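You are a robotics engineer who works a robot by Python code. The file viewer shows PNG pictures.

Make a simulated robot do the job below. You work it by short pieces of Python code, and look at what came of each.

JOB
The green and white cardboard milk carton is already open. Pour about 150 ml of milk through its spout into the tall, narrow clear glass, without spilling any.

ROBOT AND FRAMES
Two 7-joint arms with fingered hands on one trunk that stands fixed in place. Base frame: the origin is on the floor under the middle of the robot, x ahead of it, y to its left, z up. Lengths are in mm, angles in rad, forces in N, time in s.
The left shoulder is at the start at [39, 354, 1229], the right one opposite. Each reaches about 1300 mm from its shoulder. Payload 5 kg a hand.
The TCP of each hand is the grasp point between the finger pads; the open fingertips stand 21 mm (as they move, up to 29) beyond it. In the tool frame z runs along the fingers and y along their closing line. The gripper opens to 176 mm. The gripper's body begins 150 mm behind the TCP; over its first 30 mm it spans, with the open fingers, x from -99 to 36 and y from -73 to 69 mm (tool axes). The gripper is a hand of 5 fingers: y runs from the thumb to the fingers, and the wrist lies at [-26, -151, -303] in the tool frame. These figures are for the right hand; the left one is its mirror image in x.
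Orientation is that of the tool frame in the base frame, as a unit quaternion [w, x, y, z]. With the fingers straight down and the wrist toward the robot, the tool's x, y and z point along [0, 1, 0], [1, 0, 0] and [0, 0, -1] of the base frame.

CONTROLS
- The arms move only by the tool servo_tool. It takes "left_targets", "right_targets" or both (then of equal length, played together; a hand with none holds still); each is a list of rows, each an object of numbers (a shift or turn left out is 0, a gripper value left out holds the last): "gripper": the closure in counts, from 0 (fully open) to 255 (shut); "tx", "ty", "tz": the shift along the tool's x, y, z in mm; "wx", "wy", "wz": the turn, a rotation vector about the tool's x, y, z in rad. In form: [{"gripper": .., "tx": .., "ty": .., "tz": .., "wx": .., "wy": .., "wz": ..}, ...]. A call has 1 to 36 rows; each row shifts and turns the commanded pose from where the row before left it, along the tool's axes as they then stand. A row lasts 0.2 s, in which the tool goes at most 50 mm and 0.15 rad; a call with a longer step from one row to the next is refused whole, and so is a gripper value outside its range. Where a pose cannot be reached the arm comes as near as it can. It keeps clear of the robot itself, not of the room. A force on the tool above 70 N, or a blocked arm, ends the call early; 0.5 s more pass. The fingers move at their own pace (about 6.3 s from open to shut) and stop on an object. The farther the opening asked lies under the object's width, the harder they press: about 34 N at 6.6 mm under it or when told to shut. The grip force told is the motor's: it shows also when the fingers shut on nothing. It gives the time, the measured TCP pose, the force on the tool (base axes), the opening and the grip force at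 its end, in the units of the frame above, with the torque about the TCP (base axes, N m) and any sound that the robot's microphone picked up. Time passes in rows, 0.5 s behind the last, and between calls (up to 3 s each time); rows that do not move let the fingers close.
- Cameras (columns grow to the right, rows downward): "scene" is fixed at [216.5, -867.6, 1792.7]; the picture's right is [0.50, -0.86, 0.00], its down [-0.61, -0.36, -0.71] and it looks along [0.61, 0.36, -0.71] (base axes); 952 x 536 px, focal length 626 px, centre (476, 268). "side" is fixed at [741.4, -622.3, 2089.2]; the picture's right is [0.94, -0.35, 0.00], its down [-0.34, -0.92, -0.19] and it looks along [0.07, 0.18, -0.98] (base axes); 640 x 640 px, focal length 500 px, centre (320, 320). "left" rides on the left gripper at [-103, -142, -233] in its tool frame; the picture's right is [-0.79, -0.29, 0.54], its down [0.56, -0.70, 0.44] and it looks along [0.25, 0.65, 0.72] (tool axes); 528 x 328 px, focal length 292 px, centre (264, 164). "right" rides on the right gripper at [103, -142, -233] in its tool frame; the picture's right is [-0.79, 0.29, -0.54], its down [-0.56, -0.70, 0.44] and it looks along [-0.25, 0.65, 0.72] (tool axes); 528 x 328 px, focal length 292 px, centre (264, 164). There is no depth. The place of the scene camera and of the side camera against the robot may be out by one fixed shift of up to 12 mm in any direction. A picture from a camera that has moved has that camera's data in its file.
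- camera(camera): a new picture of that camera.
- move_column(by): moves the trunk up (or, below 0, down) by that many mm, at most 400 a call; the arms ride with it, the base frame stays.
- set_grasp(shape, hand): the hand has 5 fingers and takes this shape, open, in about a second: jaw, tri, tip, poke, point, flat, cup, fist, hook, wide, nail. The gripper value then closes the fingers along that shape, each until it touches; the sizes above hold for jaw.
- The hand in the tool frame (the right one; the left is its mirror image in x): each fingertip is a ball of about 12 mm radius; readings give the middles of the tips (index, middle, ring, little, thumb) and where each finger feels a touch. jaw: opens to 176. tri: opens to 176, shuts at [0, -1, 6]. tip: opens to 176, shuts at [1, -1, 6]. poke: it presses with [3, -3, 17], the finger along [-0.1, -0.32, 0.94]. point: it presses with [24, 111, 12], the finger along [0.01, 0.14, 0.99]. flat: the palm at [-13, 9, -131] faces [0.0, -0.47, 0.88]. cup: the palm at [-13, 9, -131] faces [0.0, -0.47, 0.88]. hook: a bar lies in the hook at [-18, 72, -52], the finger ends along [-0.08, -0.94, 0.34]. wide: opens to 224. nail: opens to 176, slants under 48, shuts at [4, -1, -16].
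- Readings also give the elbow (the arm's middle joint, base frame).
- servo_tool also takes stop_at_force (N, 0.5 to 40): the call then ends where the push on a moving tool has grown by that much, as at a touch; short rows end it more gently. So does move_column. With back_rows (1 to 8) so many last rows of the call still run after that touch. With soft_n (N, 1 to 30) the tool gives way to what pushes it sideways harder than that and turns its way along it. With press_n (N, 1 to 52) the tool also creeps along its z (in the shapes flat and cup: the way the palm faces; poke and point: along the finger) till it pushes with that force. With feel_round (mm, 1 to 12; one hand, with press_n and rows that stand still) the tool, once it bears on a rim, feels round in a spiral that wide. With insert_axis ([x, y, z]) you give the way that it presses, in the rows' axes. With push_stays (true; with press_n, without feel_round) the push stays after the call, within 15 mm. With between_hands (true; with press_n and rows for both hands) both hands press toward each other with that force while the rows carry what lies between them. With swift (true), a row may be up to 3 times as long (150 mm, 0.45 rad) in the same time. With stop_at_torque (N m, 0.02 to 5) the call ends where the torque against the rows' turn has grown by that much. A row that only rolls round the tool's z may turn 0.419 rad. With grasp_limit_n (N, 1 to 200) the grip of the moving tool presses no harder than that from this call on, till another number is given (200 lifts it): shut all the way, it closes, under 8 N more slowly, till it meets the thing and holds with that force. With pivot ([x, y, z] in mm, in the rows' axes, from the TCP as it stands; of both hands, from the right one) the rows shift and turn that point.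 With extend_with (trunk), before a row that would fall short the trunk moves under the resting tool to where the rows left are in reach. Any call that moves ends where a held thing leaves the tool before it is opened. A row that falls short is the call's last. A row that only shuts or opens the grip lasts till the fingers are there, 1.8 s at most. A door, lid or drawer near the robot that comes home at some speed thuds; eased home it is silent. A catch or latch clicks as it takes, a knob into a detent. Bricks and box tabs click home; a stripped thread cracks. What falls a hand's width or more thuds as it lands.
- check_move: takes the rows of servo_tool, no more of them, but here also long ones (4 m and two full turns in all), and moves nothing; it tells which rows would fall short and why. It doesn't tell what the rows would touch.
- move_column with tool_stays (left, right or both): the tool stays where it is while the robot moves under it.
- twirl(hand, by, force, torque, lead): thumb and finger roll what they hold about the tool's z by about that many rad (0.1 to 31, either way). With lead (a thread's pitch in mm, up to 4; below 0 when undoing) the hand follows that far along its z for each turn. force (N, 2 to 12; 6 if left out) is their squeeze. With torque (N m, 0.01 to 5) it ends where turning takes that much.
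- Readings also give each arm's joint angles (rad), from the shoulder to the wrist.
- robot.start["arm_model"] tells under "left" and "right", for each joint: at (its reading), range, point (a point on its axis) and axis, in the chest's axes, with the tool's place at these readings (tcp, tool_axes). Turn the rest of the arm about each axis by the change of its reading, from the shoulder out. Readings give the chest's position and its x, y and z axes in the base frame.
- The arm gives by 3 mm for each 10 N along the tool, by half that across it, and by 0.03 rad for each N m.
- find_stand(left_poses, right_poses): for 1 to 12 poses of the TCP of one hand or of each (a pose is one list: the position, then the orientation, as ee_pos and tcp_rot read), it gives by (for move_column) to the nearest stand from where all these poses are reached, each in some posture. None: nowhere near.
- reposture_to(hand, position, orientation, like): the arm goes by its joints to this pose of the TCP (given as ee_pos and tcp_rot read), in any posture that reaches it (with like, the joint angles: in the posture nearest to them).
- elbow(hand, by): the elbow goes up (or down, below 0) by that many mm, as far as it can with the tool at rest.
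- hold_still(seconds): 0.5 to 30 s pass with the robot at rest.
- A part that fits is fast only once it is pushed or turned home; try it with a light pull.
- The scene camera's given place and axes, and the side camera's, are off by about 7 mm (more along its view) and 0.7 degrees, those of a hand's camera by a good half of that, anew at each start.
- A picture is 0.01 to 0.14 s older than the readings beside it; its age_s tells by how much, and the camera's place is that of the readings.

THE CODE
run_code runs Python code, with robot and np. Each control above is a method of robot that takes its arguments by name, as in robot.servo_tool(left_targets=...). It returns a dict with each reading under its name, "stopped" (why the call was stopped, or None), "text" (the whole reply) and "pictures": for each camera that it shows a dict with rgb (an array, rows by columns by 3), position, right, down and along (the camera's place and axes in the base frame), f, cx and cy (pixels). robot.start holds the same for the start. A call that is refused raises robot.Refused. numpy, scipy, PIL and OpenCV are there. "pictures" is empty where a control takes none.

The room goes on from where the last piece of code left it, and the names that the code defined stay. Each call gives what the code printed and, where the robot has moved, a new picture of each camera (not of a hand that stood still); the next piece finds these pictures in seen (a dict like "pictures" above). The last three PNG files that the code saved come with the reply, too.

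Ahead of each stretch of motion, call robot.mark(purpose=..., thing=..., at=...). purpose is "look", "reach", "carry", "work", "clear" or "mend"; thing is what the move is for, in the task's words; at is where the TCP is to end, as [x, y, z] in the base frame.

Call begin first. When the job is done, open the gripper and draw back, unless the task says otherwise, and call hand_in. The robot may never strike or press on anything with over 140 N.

Request:
begin()

```text
The code runs in /workdir/runs/start0.
clock: 0.0
left_ee_pos: [833.1, -2.8, 1294.2]
left_tcp_rot: [0.0, 0.706, 0.708, 0.0]
left_force: [-0.7, 0.7, 0.6]
left_torque: [-0.01, -0.01, -0.02]
left_width: 175.5
left_gripper_force: 0.0
left_shape: jaw
left_fingertips: [[-10.9, 101.1, 6.2], [19.5, 100.0, 6.7], [48.6, 101.2, 0.2], [75.4, 97.8, -32.0], [-0.5, -100.7, 4.1]]
left_joint angles: [1.689, -0.009, -0.75, 1.342, 0.668, -2.044, 0.846]
left_elbow: [538.0, 322.0, 1278.5]
right_ee_pos: [443.3, -605.2, 1261.2]
right_tcp_rot: [0.0, 0.708, 0.706, 0.0]
right_force: [0.3, -0.5, 0.1]
right_torque: [0.0, 0.04, 0.01]
right_width: 175.5
right_gripper_force: 0.0
right_shape: jaw
right_fingertips: [[11.2, 99.6, 5.3], [-18.8, 100.2, 6.8], [-47.9, 101.2, 0.9], [-74.8, 97.6, -32.9], [0.1, -100.5, 3.9]]
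right_joint angles: [0.328, 1.482, 0.763, 2.218, 1.719, -1.902, 0.621]
right_elbow: [71.8, -855.5, 1215.5]
trunk travel left (down, up): [-388.0, 413.0]
chest position: [35.3, -0.8, 1231.2]
chest axes: [[0.9959, 0.0002, -0.0906], [-0.0002, 1.0, 0.0001], [0.0906, -0.0001, 0.9959]]
at 0 s; pictures: scene, right, left, side
```

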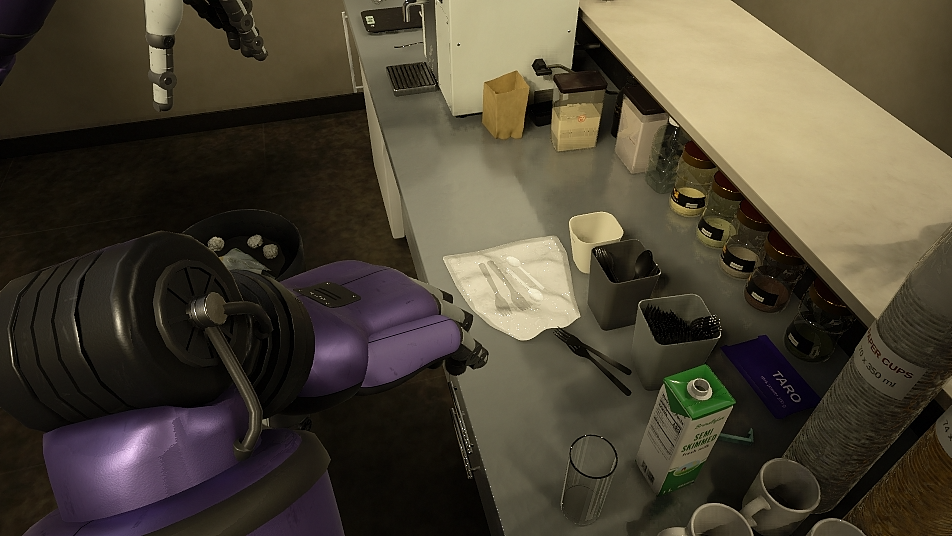

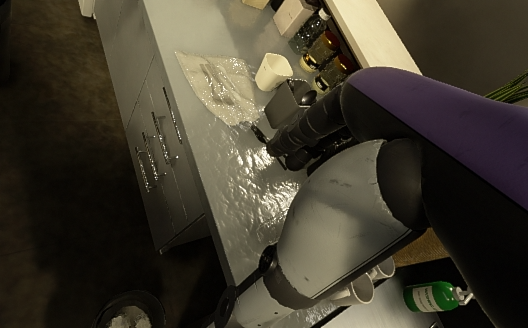

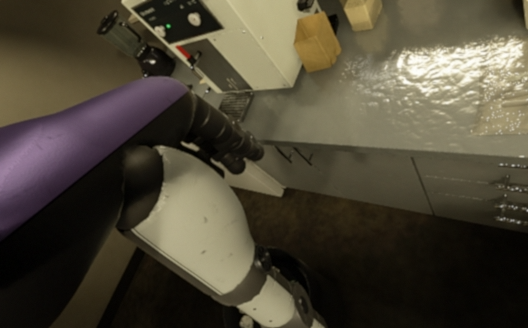

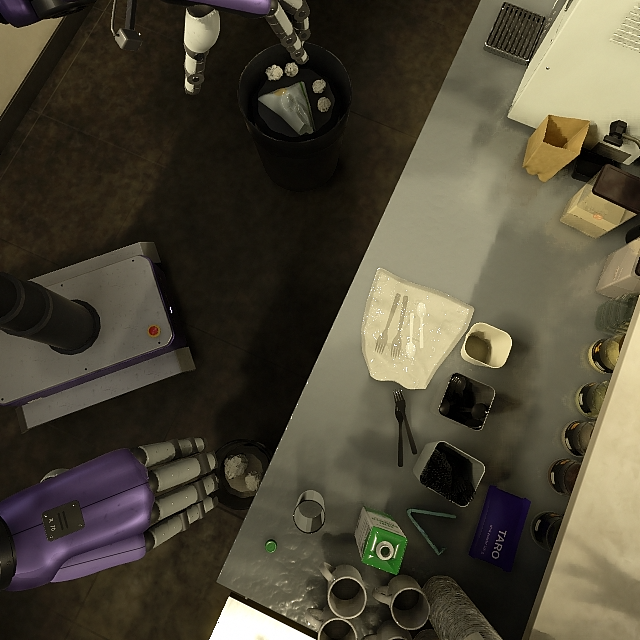

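```python
from PIL import Image
import json
P=robot.start['pictures']
for k,v in P.items():
    print(k,{a:(np.round(b,4).tolist() if a!='rgb' else b.shape) for a,b in v.items()})
print({k:v for k,v in robot.start.items() if k not in('pictures','text')})
def crop(p,box,s,name):
    im=Image.fromarray(p['rgb'] if isinstance(p,dict) else p).crop(box)
    im=im.resize((im.width*s,im.height*s),Image.BICUBIC); im.save(name)
crop(P['scene'],(530,340,790,536),5,'a.png')
crop(P['side'],(250,460,470,640),5,'b.png')
```

```text
scene {'position': [216.5, -867.6, 1792.7], 'right': [0.503, -0.8643, 0.0], 'down': [-0.6108, -0.3555, -0.7075], 'along': [0.6115, 0.3559, -0.7067], 'f': 625.5, 'cx': 476.0, 'cy': 268.0, 'age_s': 0.043, 'rgb': (536, 952, 3)}
right {'position': [302.7, -499.9, 1494.6], 'right': [0.2855, -0.7906, 0.5418], 'down': [-0.7048, -0.5562, -0.4404], 'along': [0.6495, -0.2561, -0.7159], 'f': 291.7, 'cx': 264.0, 'cy': 164.0, 'age_s': 0.035, 'rgb': (328, 528, 3)}
left {'position': [691.1, -106.9, 1524.3], 'right': [-0.2873, -0.7911, -0.5401], 'down': [-0.7039, 0.5568, -0.4411], 'along': [0.6497, 0.2534, -0.7167], 'f': 291.7, 'cx': 264.0, 'cy': 164.0, 'age_s': 0.044, 'rgb': (328, 528, 3)}
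side {'position': [741.4, -622.3, 2089.2], 'right': [0.9371, -0.3492, 0.0], 'down': [-0.3426, -0.9195, -0.1929], 'along': [0.0674, 0.1808, -0.9812], 'f': 500.0, 'cx': 320.0, 'cy': 320.0, 'age_s': 0.049, 'rgb': (640, 640, 3)}
{'stopped': None, 'clock': 0.0, 'left_ee_pos': [833.1, -2.8, 1294.2], 'left_tcp_rot': [0.0, 0.706, 0.708, 0.0], 'left_force': [-0.7, 0.7, 0.6], 'left_torque': [-0.01, -0.01, -0.02], 'left_width': 175.5, 'left_gripper_force': 0.0, 'left_shape': 'jaw', 'left_fingertips': [[-10.9, 101.1, 6.2], [19.5, 100.0, 6.7], [48.6, 101.2, 0.2], [75.4, 97.8, -32.0], [-0.5, -100.7, 4.1]], 'left_joint angles': [1.689, -0.009, -0.75, 1.342, 0.668, -2.044, 0.846], 'left_elbow': [538.0, 322.0, 1278.5], 'right_ee_pos': [443.3, -605.2, 1261.2], 'right_tcp_rot': [0.0, 0.708, 0.706, 0.0], 'right_force': [0.3, -0.5, 0.1], 'right_torque': [0.0, 0.04, 0.01], 'right_width': 175.5, 'right_gripper_force': 0.0, 'right_shape': 'jaw', 'right_fingertips': [[11.2, 99.6, 5.3], [-18.8, 100.2, 6.8], [-47.9, 101.2, 0.9], [-74.8, 97.6, -32.9], [0.1, -100.5, 3.9]], 'right_joint angles': [0.328, 1.482, 0.763, 2.218, 1.719, -1.902, 0.621], 'right_elbow': [71.8, -855.5, 1215.5], 'trunk travel left (down, up)': [-388.0, 413.0], 'chest position': [35.3, -0.8, 1231.2], 'chest axes': [[0.9959, 0.0002, -0.0906], [-0.0002, 1.0, 0.0001], [0.0906, -0.0001, 0.9959]], 'arm_model': {'left': {'at': [1.69018, -0.0096, -0.75084, 1.34286, 0.66794, -2.04308, 0.84579], 'range': [[-1.15192, 2.96706], [-0.40143, 2.56563], [-2.56563, 2.56563], [0.03491, 2.51327], [-2.86234, 2.86234], [-2.00713, 2.00713], [-3.00197, 3.00197]], 'point': [[2.3, 268.5, -0.7], [2.3, 354.2, -0.7], [150.7, 352.8, 19.3], [493.2, 324.4, 92.5], [547.6, 231.4, 199.7], [586.0, 22.5, 430.1], [623.6, 22.6, 389.8]], 'axis': [[0.0, -1.0, 0.0001],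 [-0.1334, 0.0001, 0.9911], [-0.991, 0.0095, -0.1334], [0.0841, -0.7312, -0.677], [-0.1226, 0.6666, -0.7352], [-0.5465, -0.6637, -0.5107], [-0.682, -0.0012, 0.7314]], 'slides': [False, False, False, False, False, False, False], 'tcp': [767.6, -3.4, 144.8], 'tool_axes': [[-0.0014, 1.0, 0.0003], [0.9945, 0.0013, 0.1045], [0.1045, 0.0005, -0.9945]]}, 'right': {'at': [0.32777, 1.48196, 0.76184, 2.21779, 1.71967, -1.90154, 0.62134], 'range': [[-1.15192, 2.96706], [-0.40143, 2.56563], [-2.56563, 2.56563], [0.03491, 2.51327], [-2.86234, 2.86234], [-2.00713, 2.00713], [-3.00197, 3.00197]], 'point': [[2.3, -268.3, -0.6], [2.3, -354.0, -0.6], [6.8, -503.2, -13.1], [33.7, -853.5, -9.6], [95.0, -802.7, 119.9], [202.2, -629.9, 358.3], [239.7, -630.0, 318.1]], 'axis': [[0.0, -1.0, 0.0001], [-0.9421, 0.0, -0.3354], [0.0297, -0.9961, -0.0834], [-0.892, -0.0641, 0.4474], [0.3419, 0.5516, 0.7608], [0.4246, -0.8129, 0.3985], [0.6818, -0.0025, -0.7315]], 'slides': [False, False, False, False, False, False, False], 'tcp': [383.7, -604.5, 73.0], 'tool_axes': [[0.0014, 1.0, -0.0021], [0.9945, -0.0012, 0.1043], [0.1043, -0.0022, -0.9945]]}}}
at 0 s; pictures: a.png, b.png
```

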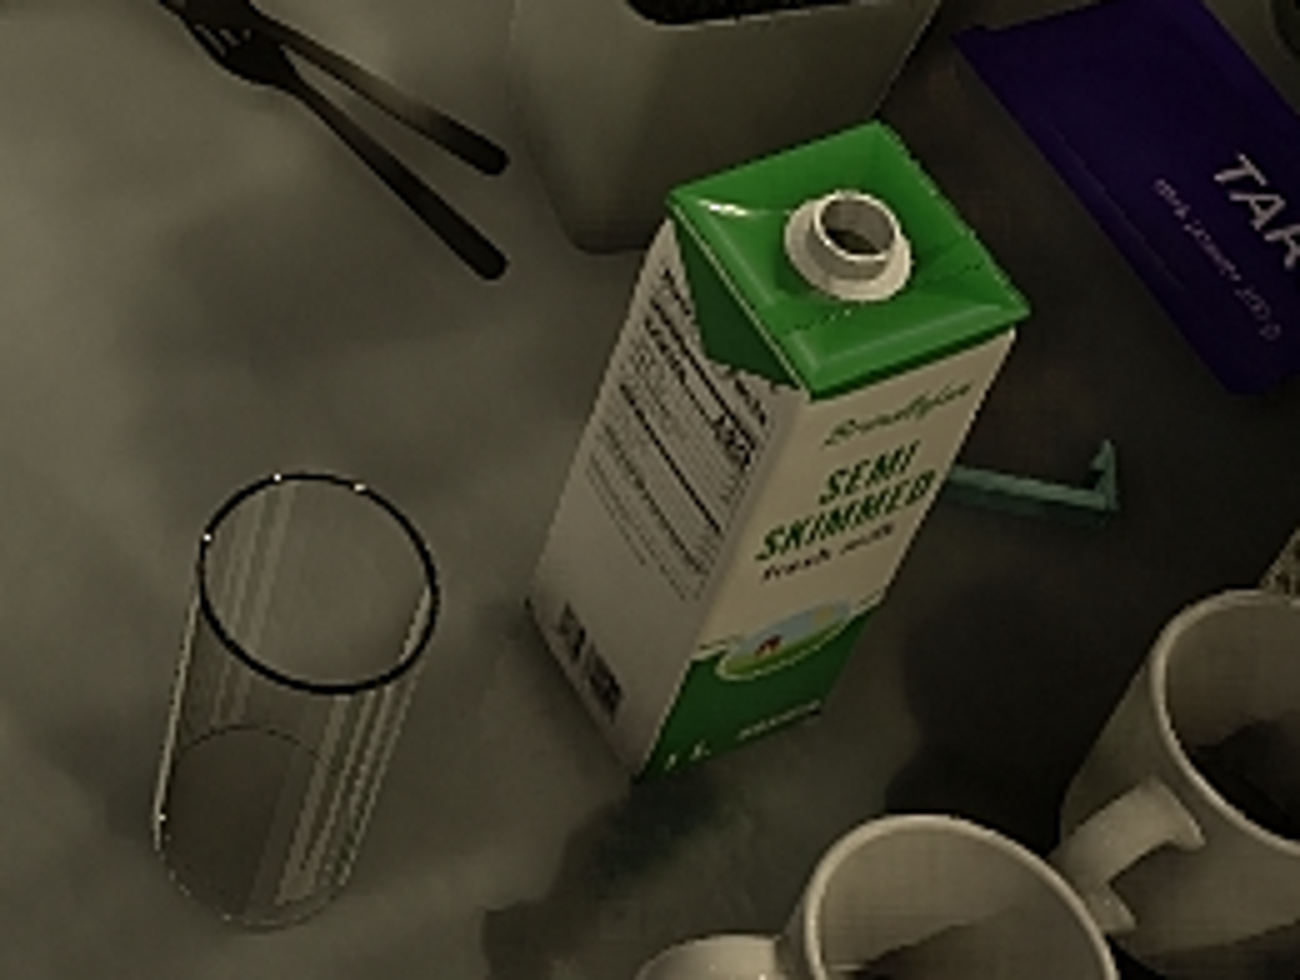

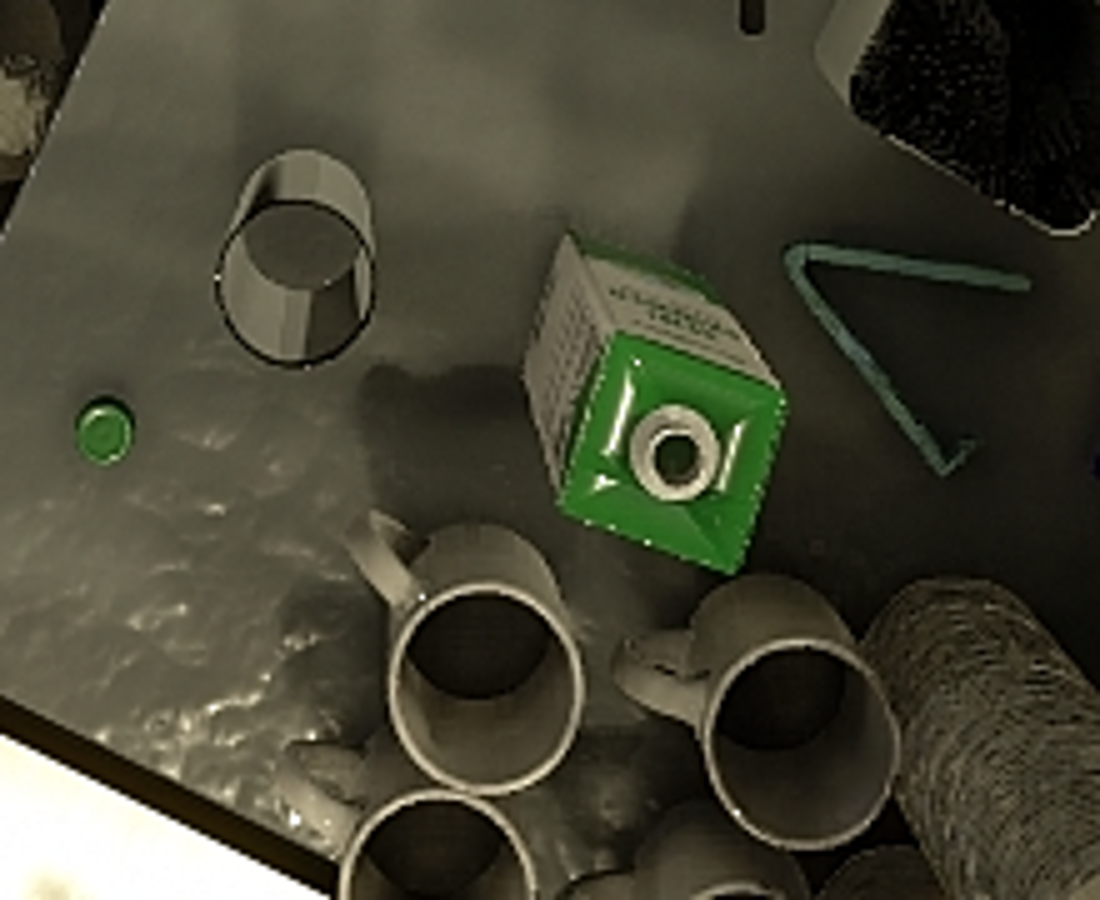

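```python
from scipy.spatial.transform import Rotation as Rot
from scipy.optimize import least_squares
np.set_printoptions(precision=2,suppress=True,linewidth=150)
def ray(p,u,v):
    d=np.array(p['along'])+np.array(p['right'])*(u-p['cx'])/p['f']+np.array(p['down'])*(v-p['cy'])/p['f']
    return np.array(p['position'],float),d/np.linalg.norm(d)
def proj(p,X):
    X=np.asarray(X,float)-np.array(p['position'])
    z=X@np.array(p['along'])
    return np.stack([p['cx']+p['f']*(X@np.array(p['right']))/z,p['cy']+p['f']*(X@np.array(p['down']))/z],-1)
def tri(*obs):
    A=np.zeros((3,3));b=np.zeros(3);R=[]
    for p,u,v in obs:
        o,d=ray(p,u,v);M=np.eye(3)-np.outer(d,d);A+=M;b+=M@o;R.append((o,M))
    X=np.linalg.solve(A,b)
    return X,[round(float(np.linalg.norm(M@(X-o))),1) for o,M in R]
def onz(p,u,v,z):
    o,d=ray(p,u,v);return o+d*(z-o[2])/d[2]
S=P['scene'];T=P['side']
a=lambda x,y:(S,530+x/5,340+y/5)
b=lambda x,y:(T,250+x/5,460+y/5)
for n,o in dict(spout=(a(855,222),b(677,459)),c_nl=(a(668,192),b(615,331)),c_nr=(a(812,395),b(560,508)),c_fr=(a(1029,310),b(735,573)),c_fl=(a(877,121),b(790,395)),
  base_nl=(a(528,597),b(570,231)),base_nr=(a(637,778),b(522,378)),glassrim=(a(319,583),b(296,282)),glassbot=(a(255,825),b(303,220)),
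  mug1=(a(965,935),b(486,689)),mug2=(a(1300,738),b(800,744)),fork1=((S,630,394),(T,400.5,465)),fork2=((S,630,372),(T,415,453))).items():
    print(n,*tri(*o))
crop(P['scene'],(420,180,952,536),3,'a.png')
crop(P['side'],(200,300,640,640),3,'b.png')
crop(P['right'],(0,0,528,328),3,'c.png')
```

```text
spout [ 769.31 -886.5  1111.05] [1.8, 1.8]
c_nl [ 764.64 -840.78 1097.36] [1.7, 1.7]
c_nr [ 723.11 -891.64 1096.75] [1.2, 1.2]
c_fr [ 775.07 -933.47 1098.68] [1.9, 1.9]
c_fl [ 817.19 -883.57 1096.56] [2.7, 2.7]
base_nl [ 766.57 -842.57  875.43] [1.5, 1.5]
base_nr [ 722.78 -892.22  882.11] [2.0, 2.0]
glassrim [ 653.12 -796.15 1023.58] [0.4, 0.4]
glassbot [ 653.37 -796.21  876.12] [0.2, 0.2]
mug1 [ 668.02 -975.92  983.46] [1.0, 1.0]
mug2 [  780.2  -1045.24   965.25] [2.0, 2.0]
fork1 [ 881.28 -789.61  870.46] [0.4, 0.4]
fork2 [ 922.66 -774.7   874.66] [0.7, 0.7]
at 0 s; pictures: a.png, b.png, c.png
```

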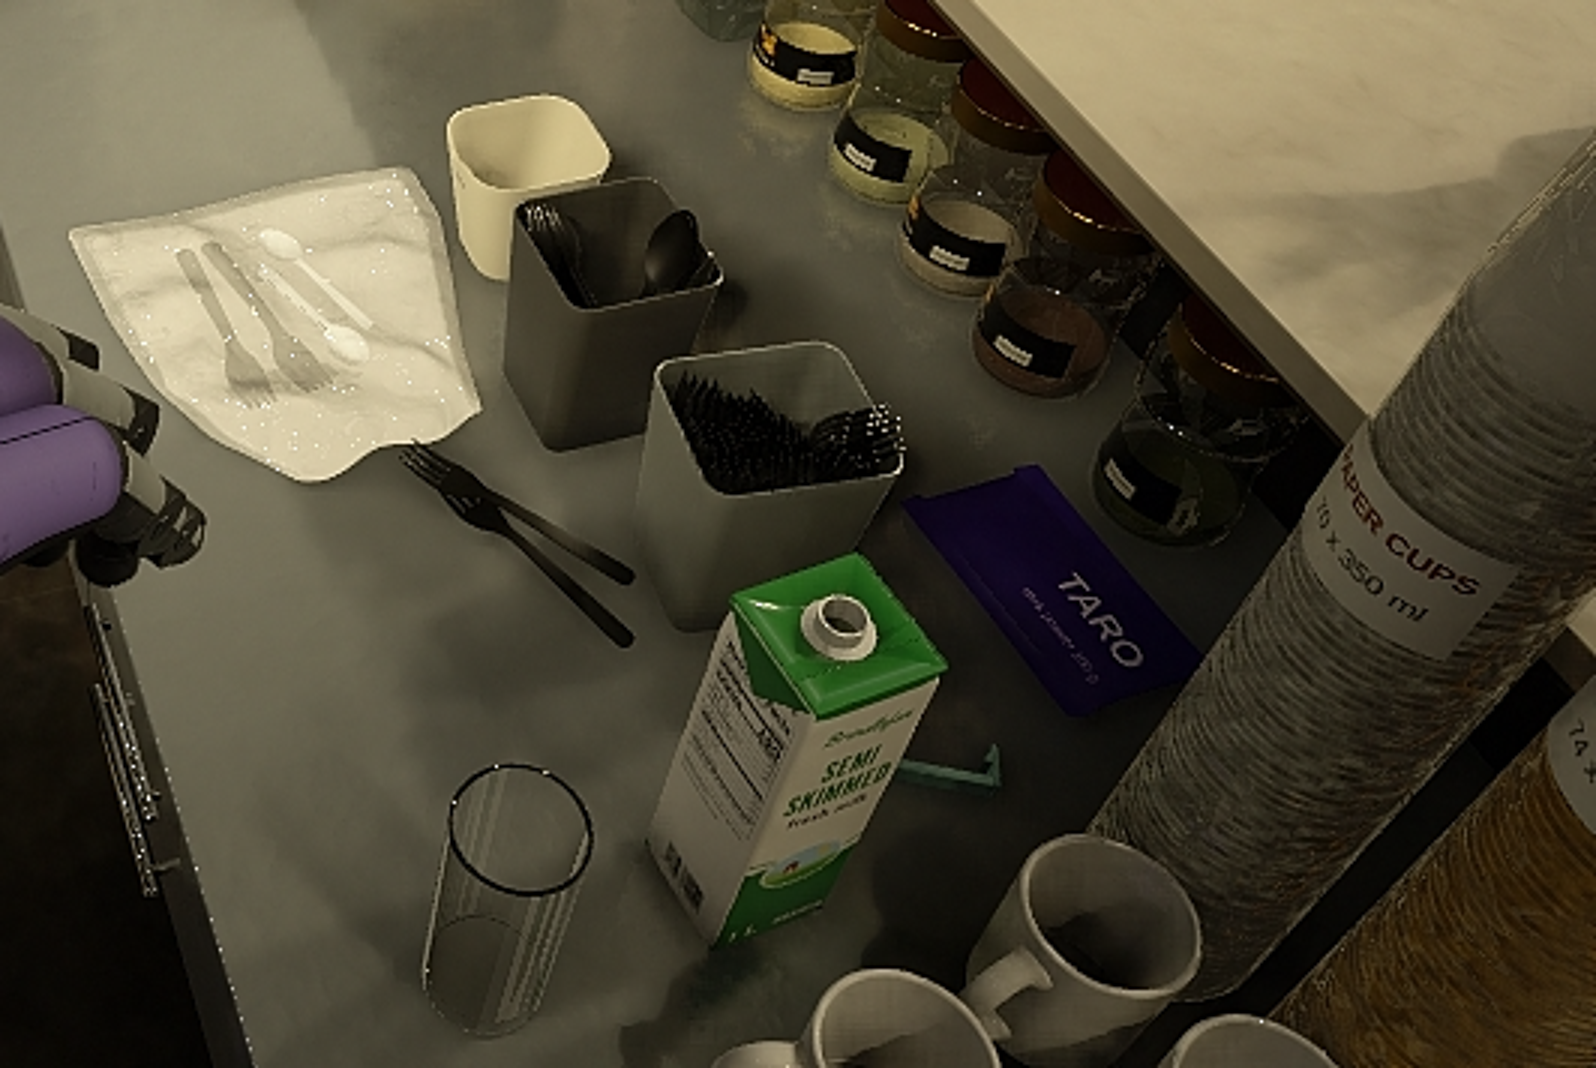

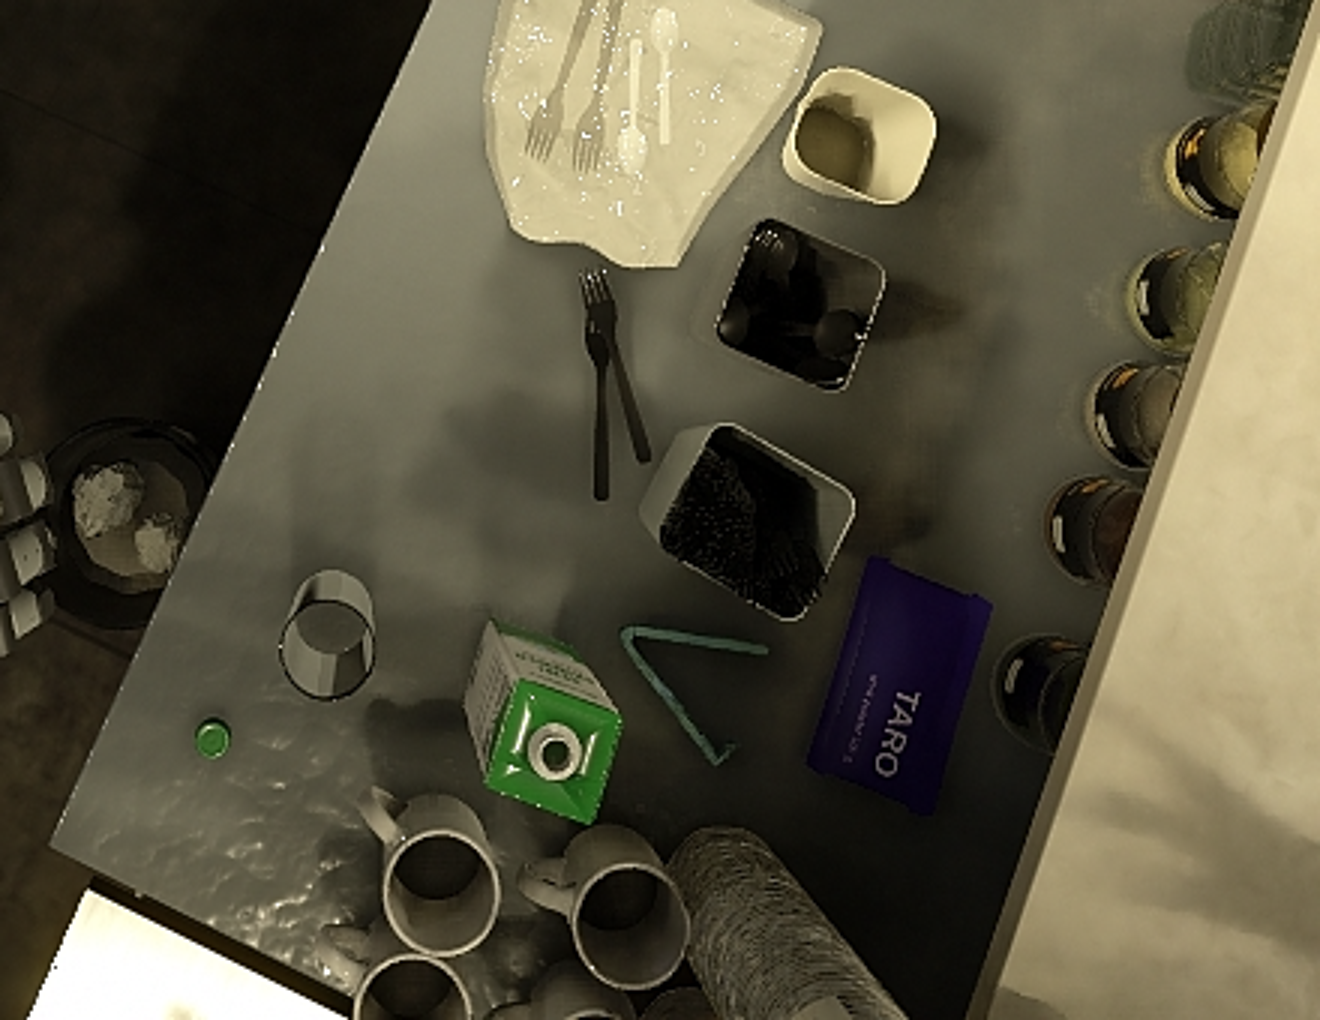

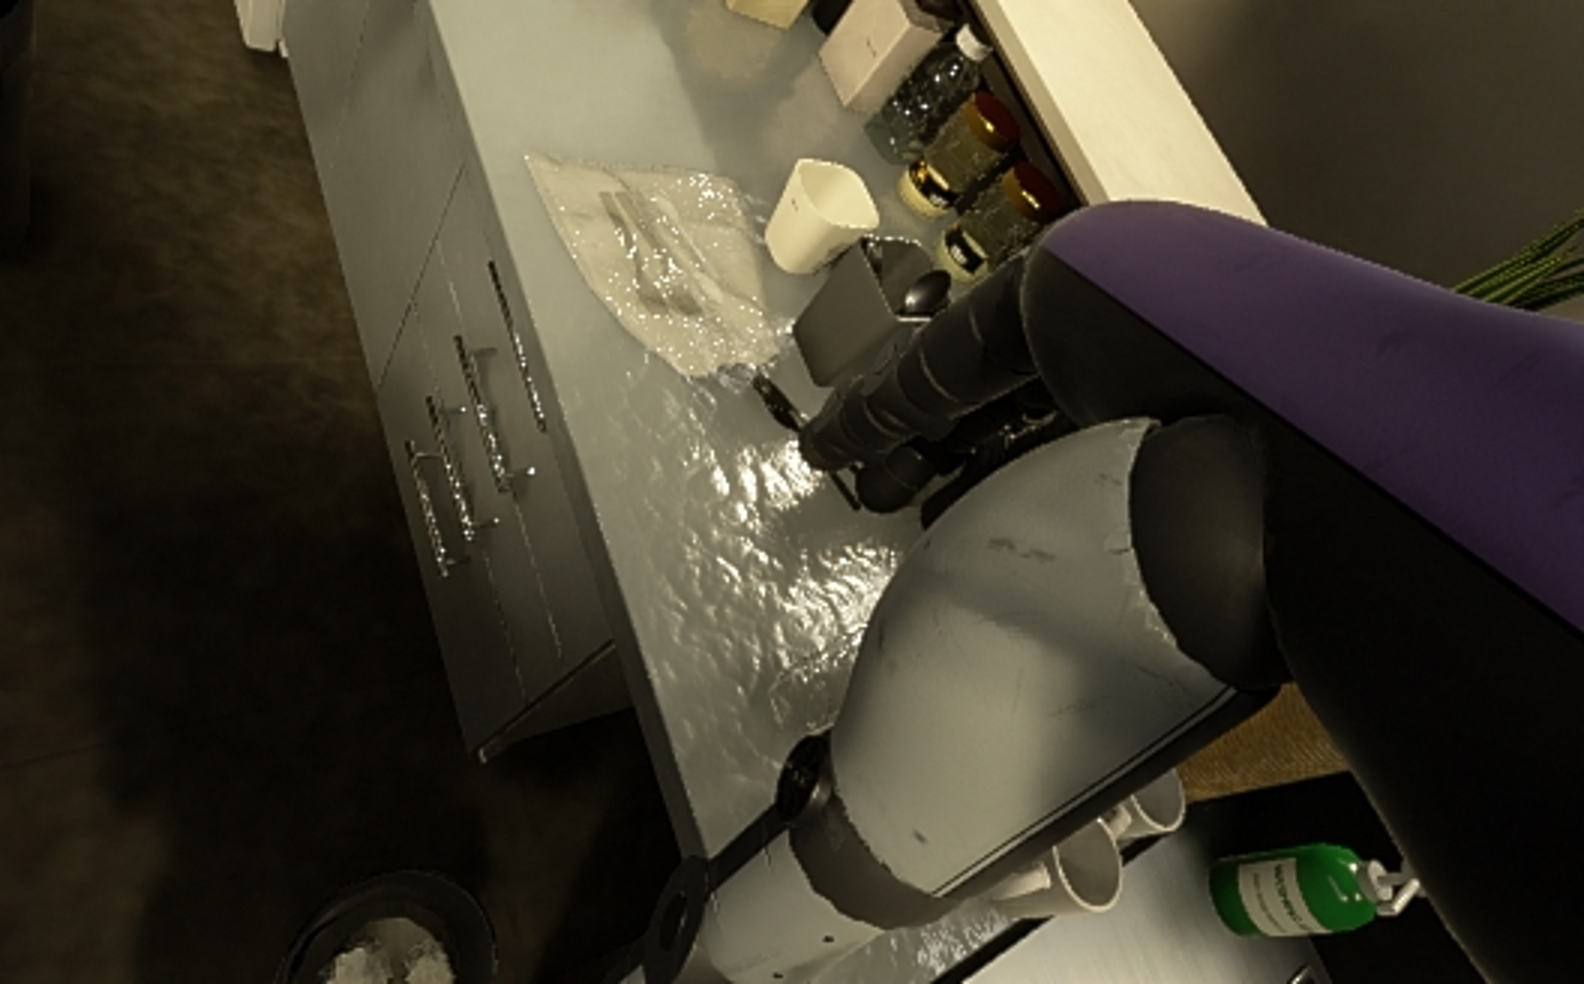

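```python
def avgpic(cam,n=4):
    ps=[robot.camera(camera=cam)['pictures'][cam] for i in range(n)]
    p=dict(ps[-1]);p['rgb']=np.mean([q['rgb'].astype(float) for q in ps],0).round().astype(np.uint8);return p
def crop(p,box,s,name,g=1.0,pts=None,lines=None):
    from PIL import ImageDraw
    A=p['rgb'] if isinstance(p,dict) else p
    A=(255*(A/255.)**g).astype(np.uint8)
    im=Image.fromarray(A).crop(box)
    im=im.resize((im.width*s,im.height*s),Image.BICUBIC)
    d=ImageDraw.Draw(im)
    if pts is not None:
        for q in proj(p,pts):
            x,y=(q[0]-box[0])*s,(q[1]-box[1])*s;d.ellipse([x-3,y-3,x+3,y+3],outline=(255,0,0))
    for L in lines or []:
        q=(proj(p,L)-box[:2])*s;d.line([tuple(t) for t in q],fill=(255,0,0))
    im.save(name)
def RQ(q): return Rot.from_quat([q[1],q[2],q[3],q[0]]).as_matrix()
def QR(R):
    q=Rot.from_matrix(R).as_quat();return [float(q[3]),float(q[0]),float(q[1]),float(q[2])]
st=robot.start
tipsR=np.array(st['right_fingertips'])@RQ(st['right_tcp_rot']).T+st['right_ee_pos']
tipsL=np.array(st['left_fingertips'])@RQ(st['left_tcp_rot']).T+st['left_ee_pos']
crop(T,(0,410,260,610),5,'a.png',.6,tipsR)
crop(S,(0,210,520,536),3,'b.png',.6,tipsR)
im=Image.new('RGB',(1300,1200))
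crop(T,(80,0,340,110),5,'c.png',.6,tipsL);im.paste(Image.open('c.png'),(0,0))
crop(S,(80,0,340,125),5,'c.png',.6,tipsL);im.paste(Image.open('c.png'),(0,560));im.save('c.png')
```

```text
at 0 s; pictures: a.png, b.png, c.png
```

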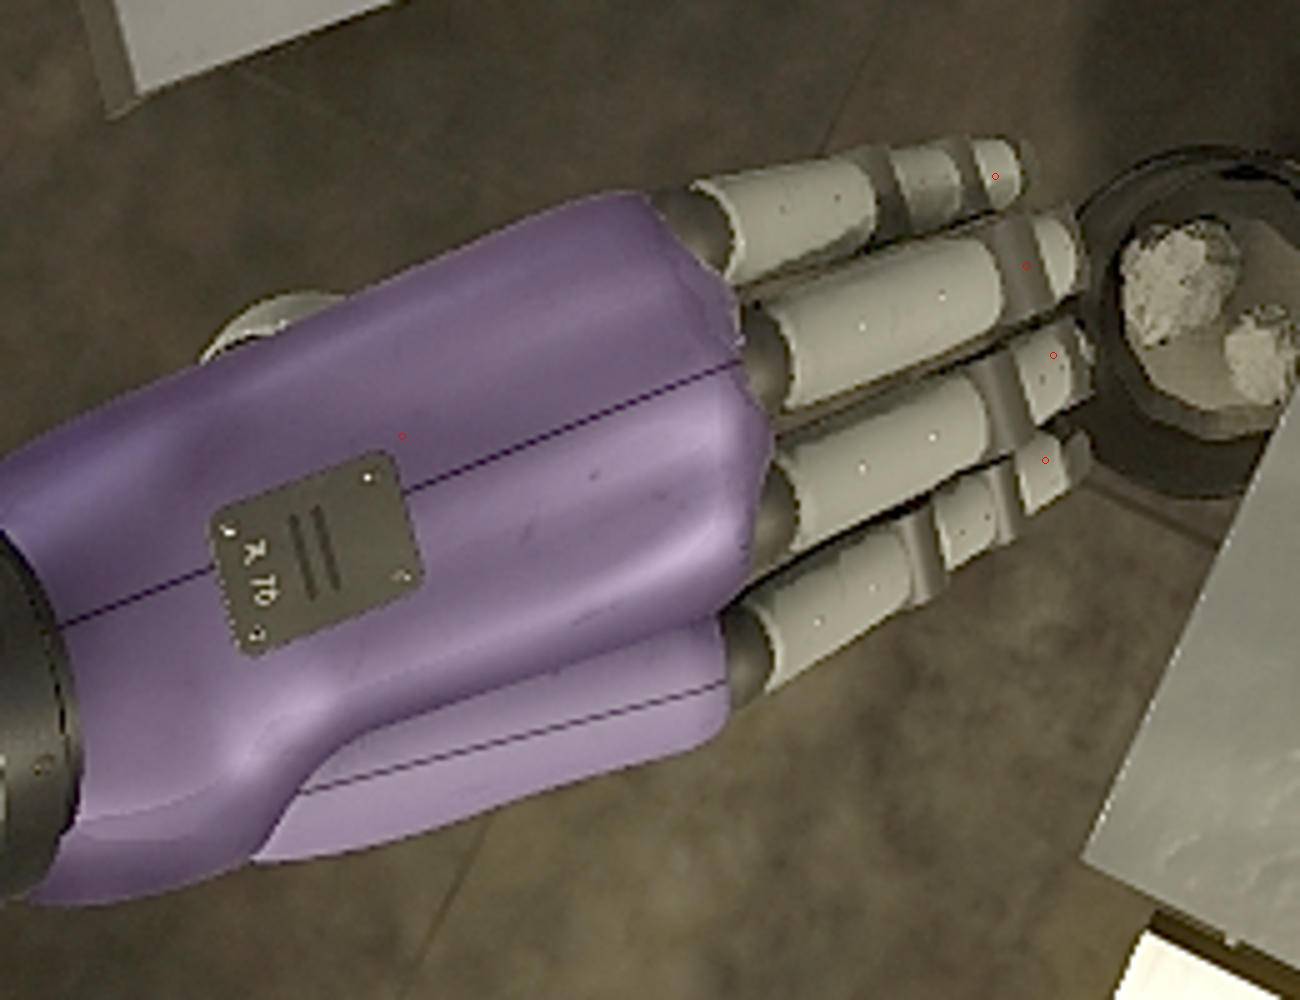

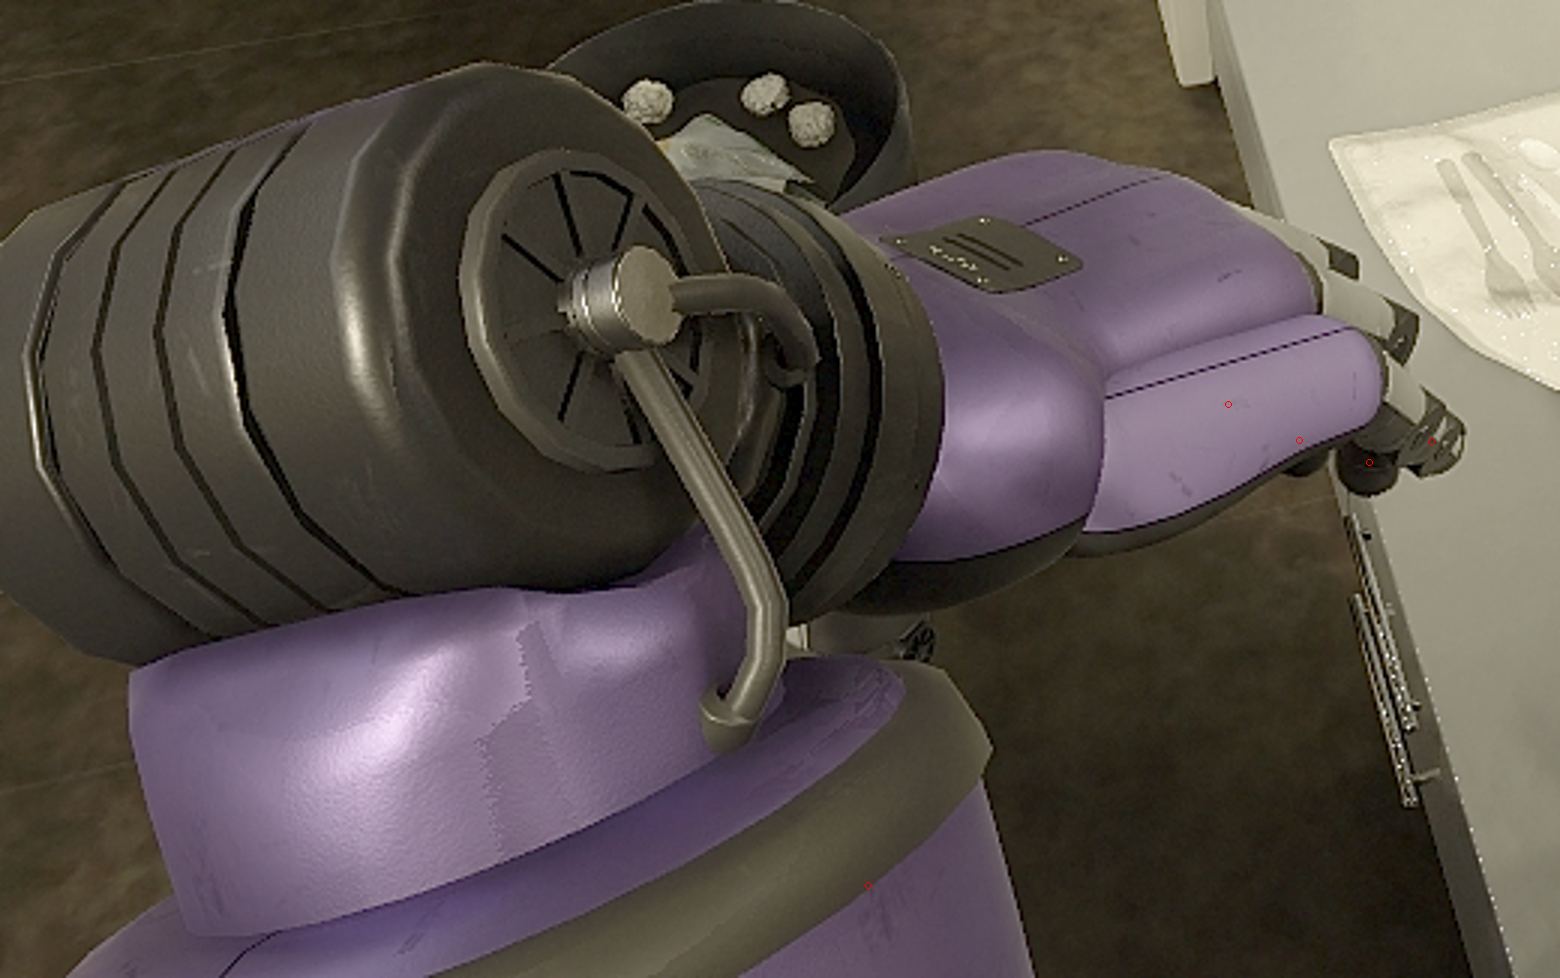

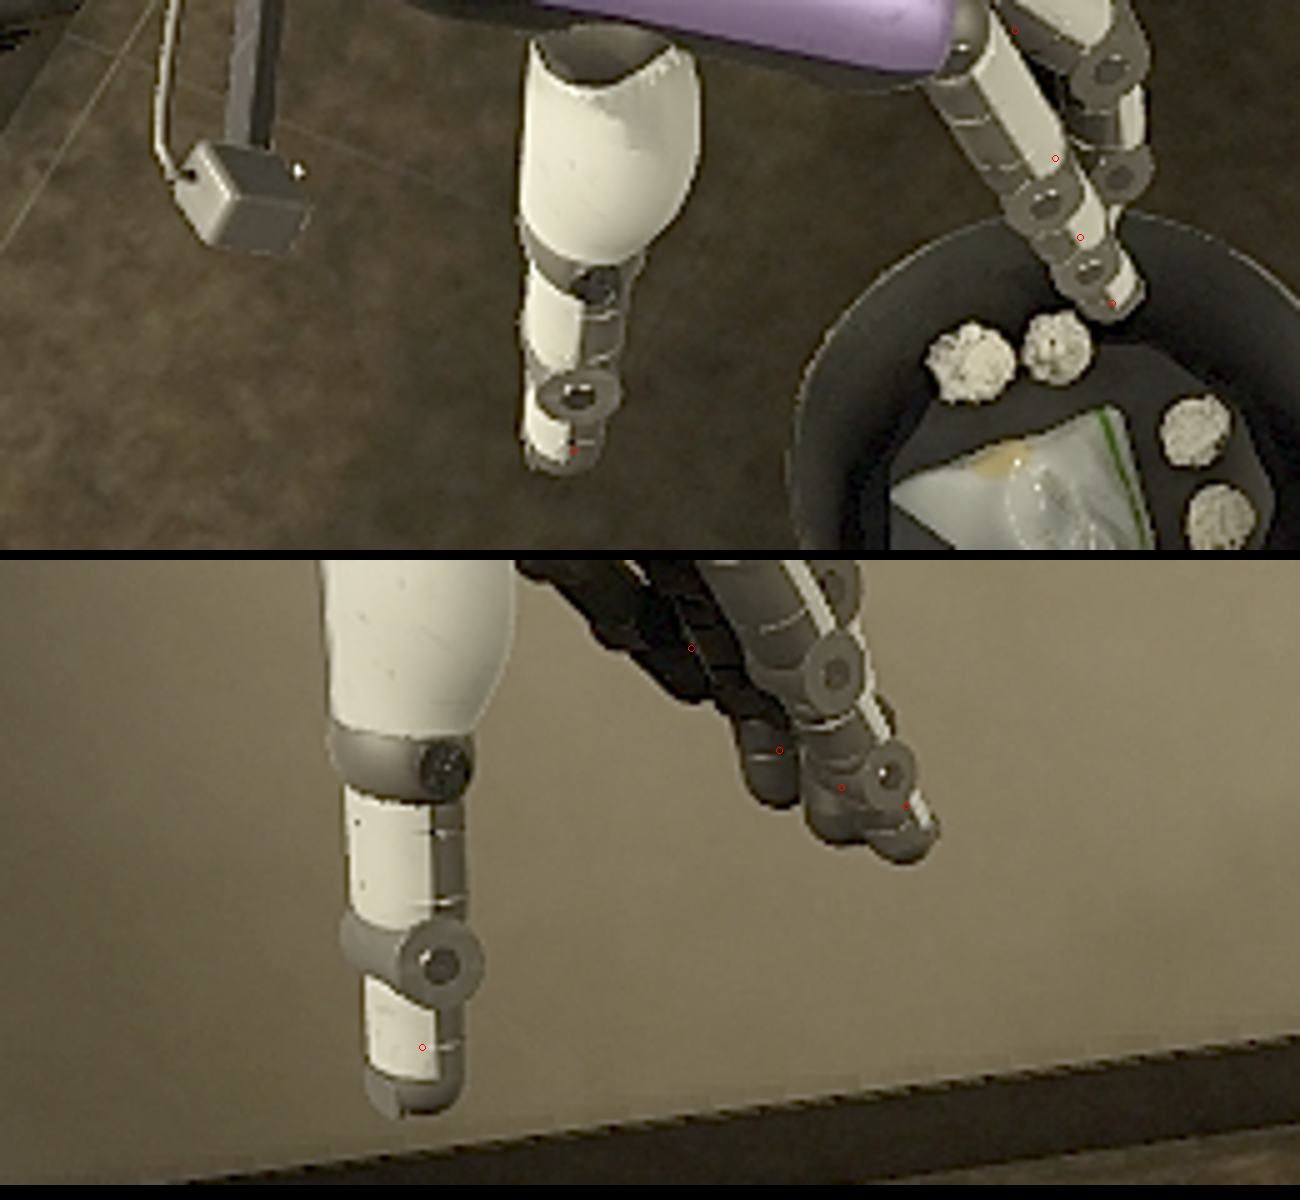

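```python
crop(P['left'],(200,0,528,240),5,'a.png',.7)
crop(T,(340,0,640,400),4,'b.png',.7)
crop(S,(370,40,690,350),4,'c.png',.7)
```

```text
at 0 s; pictures: a.png, b.png, c.png
```

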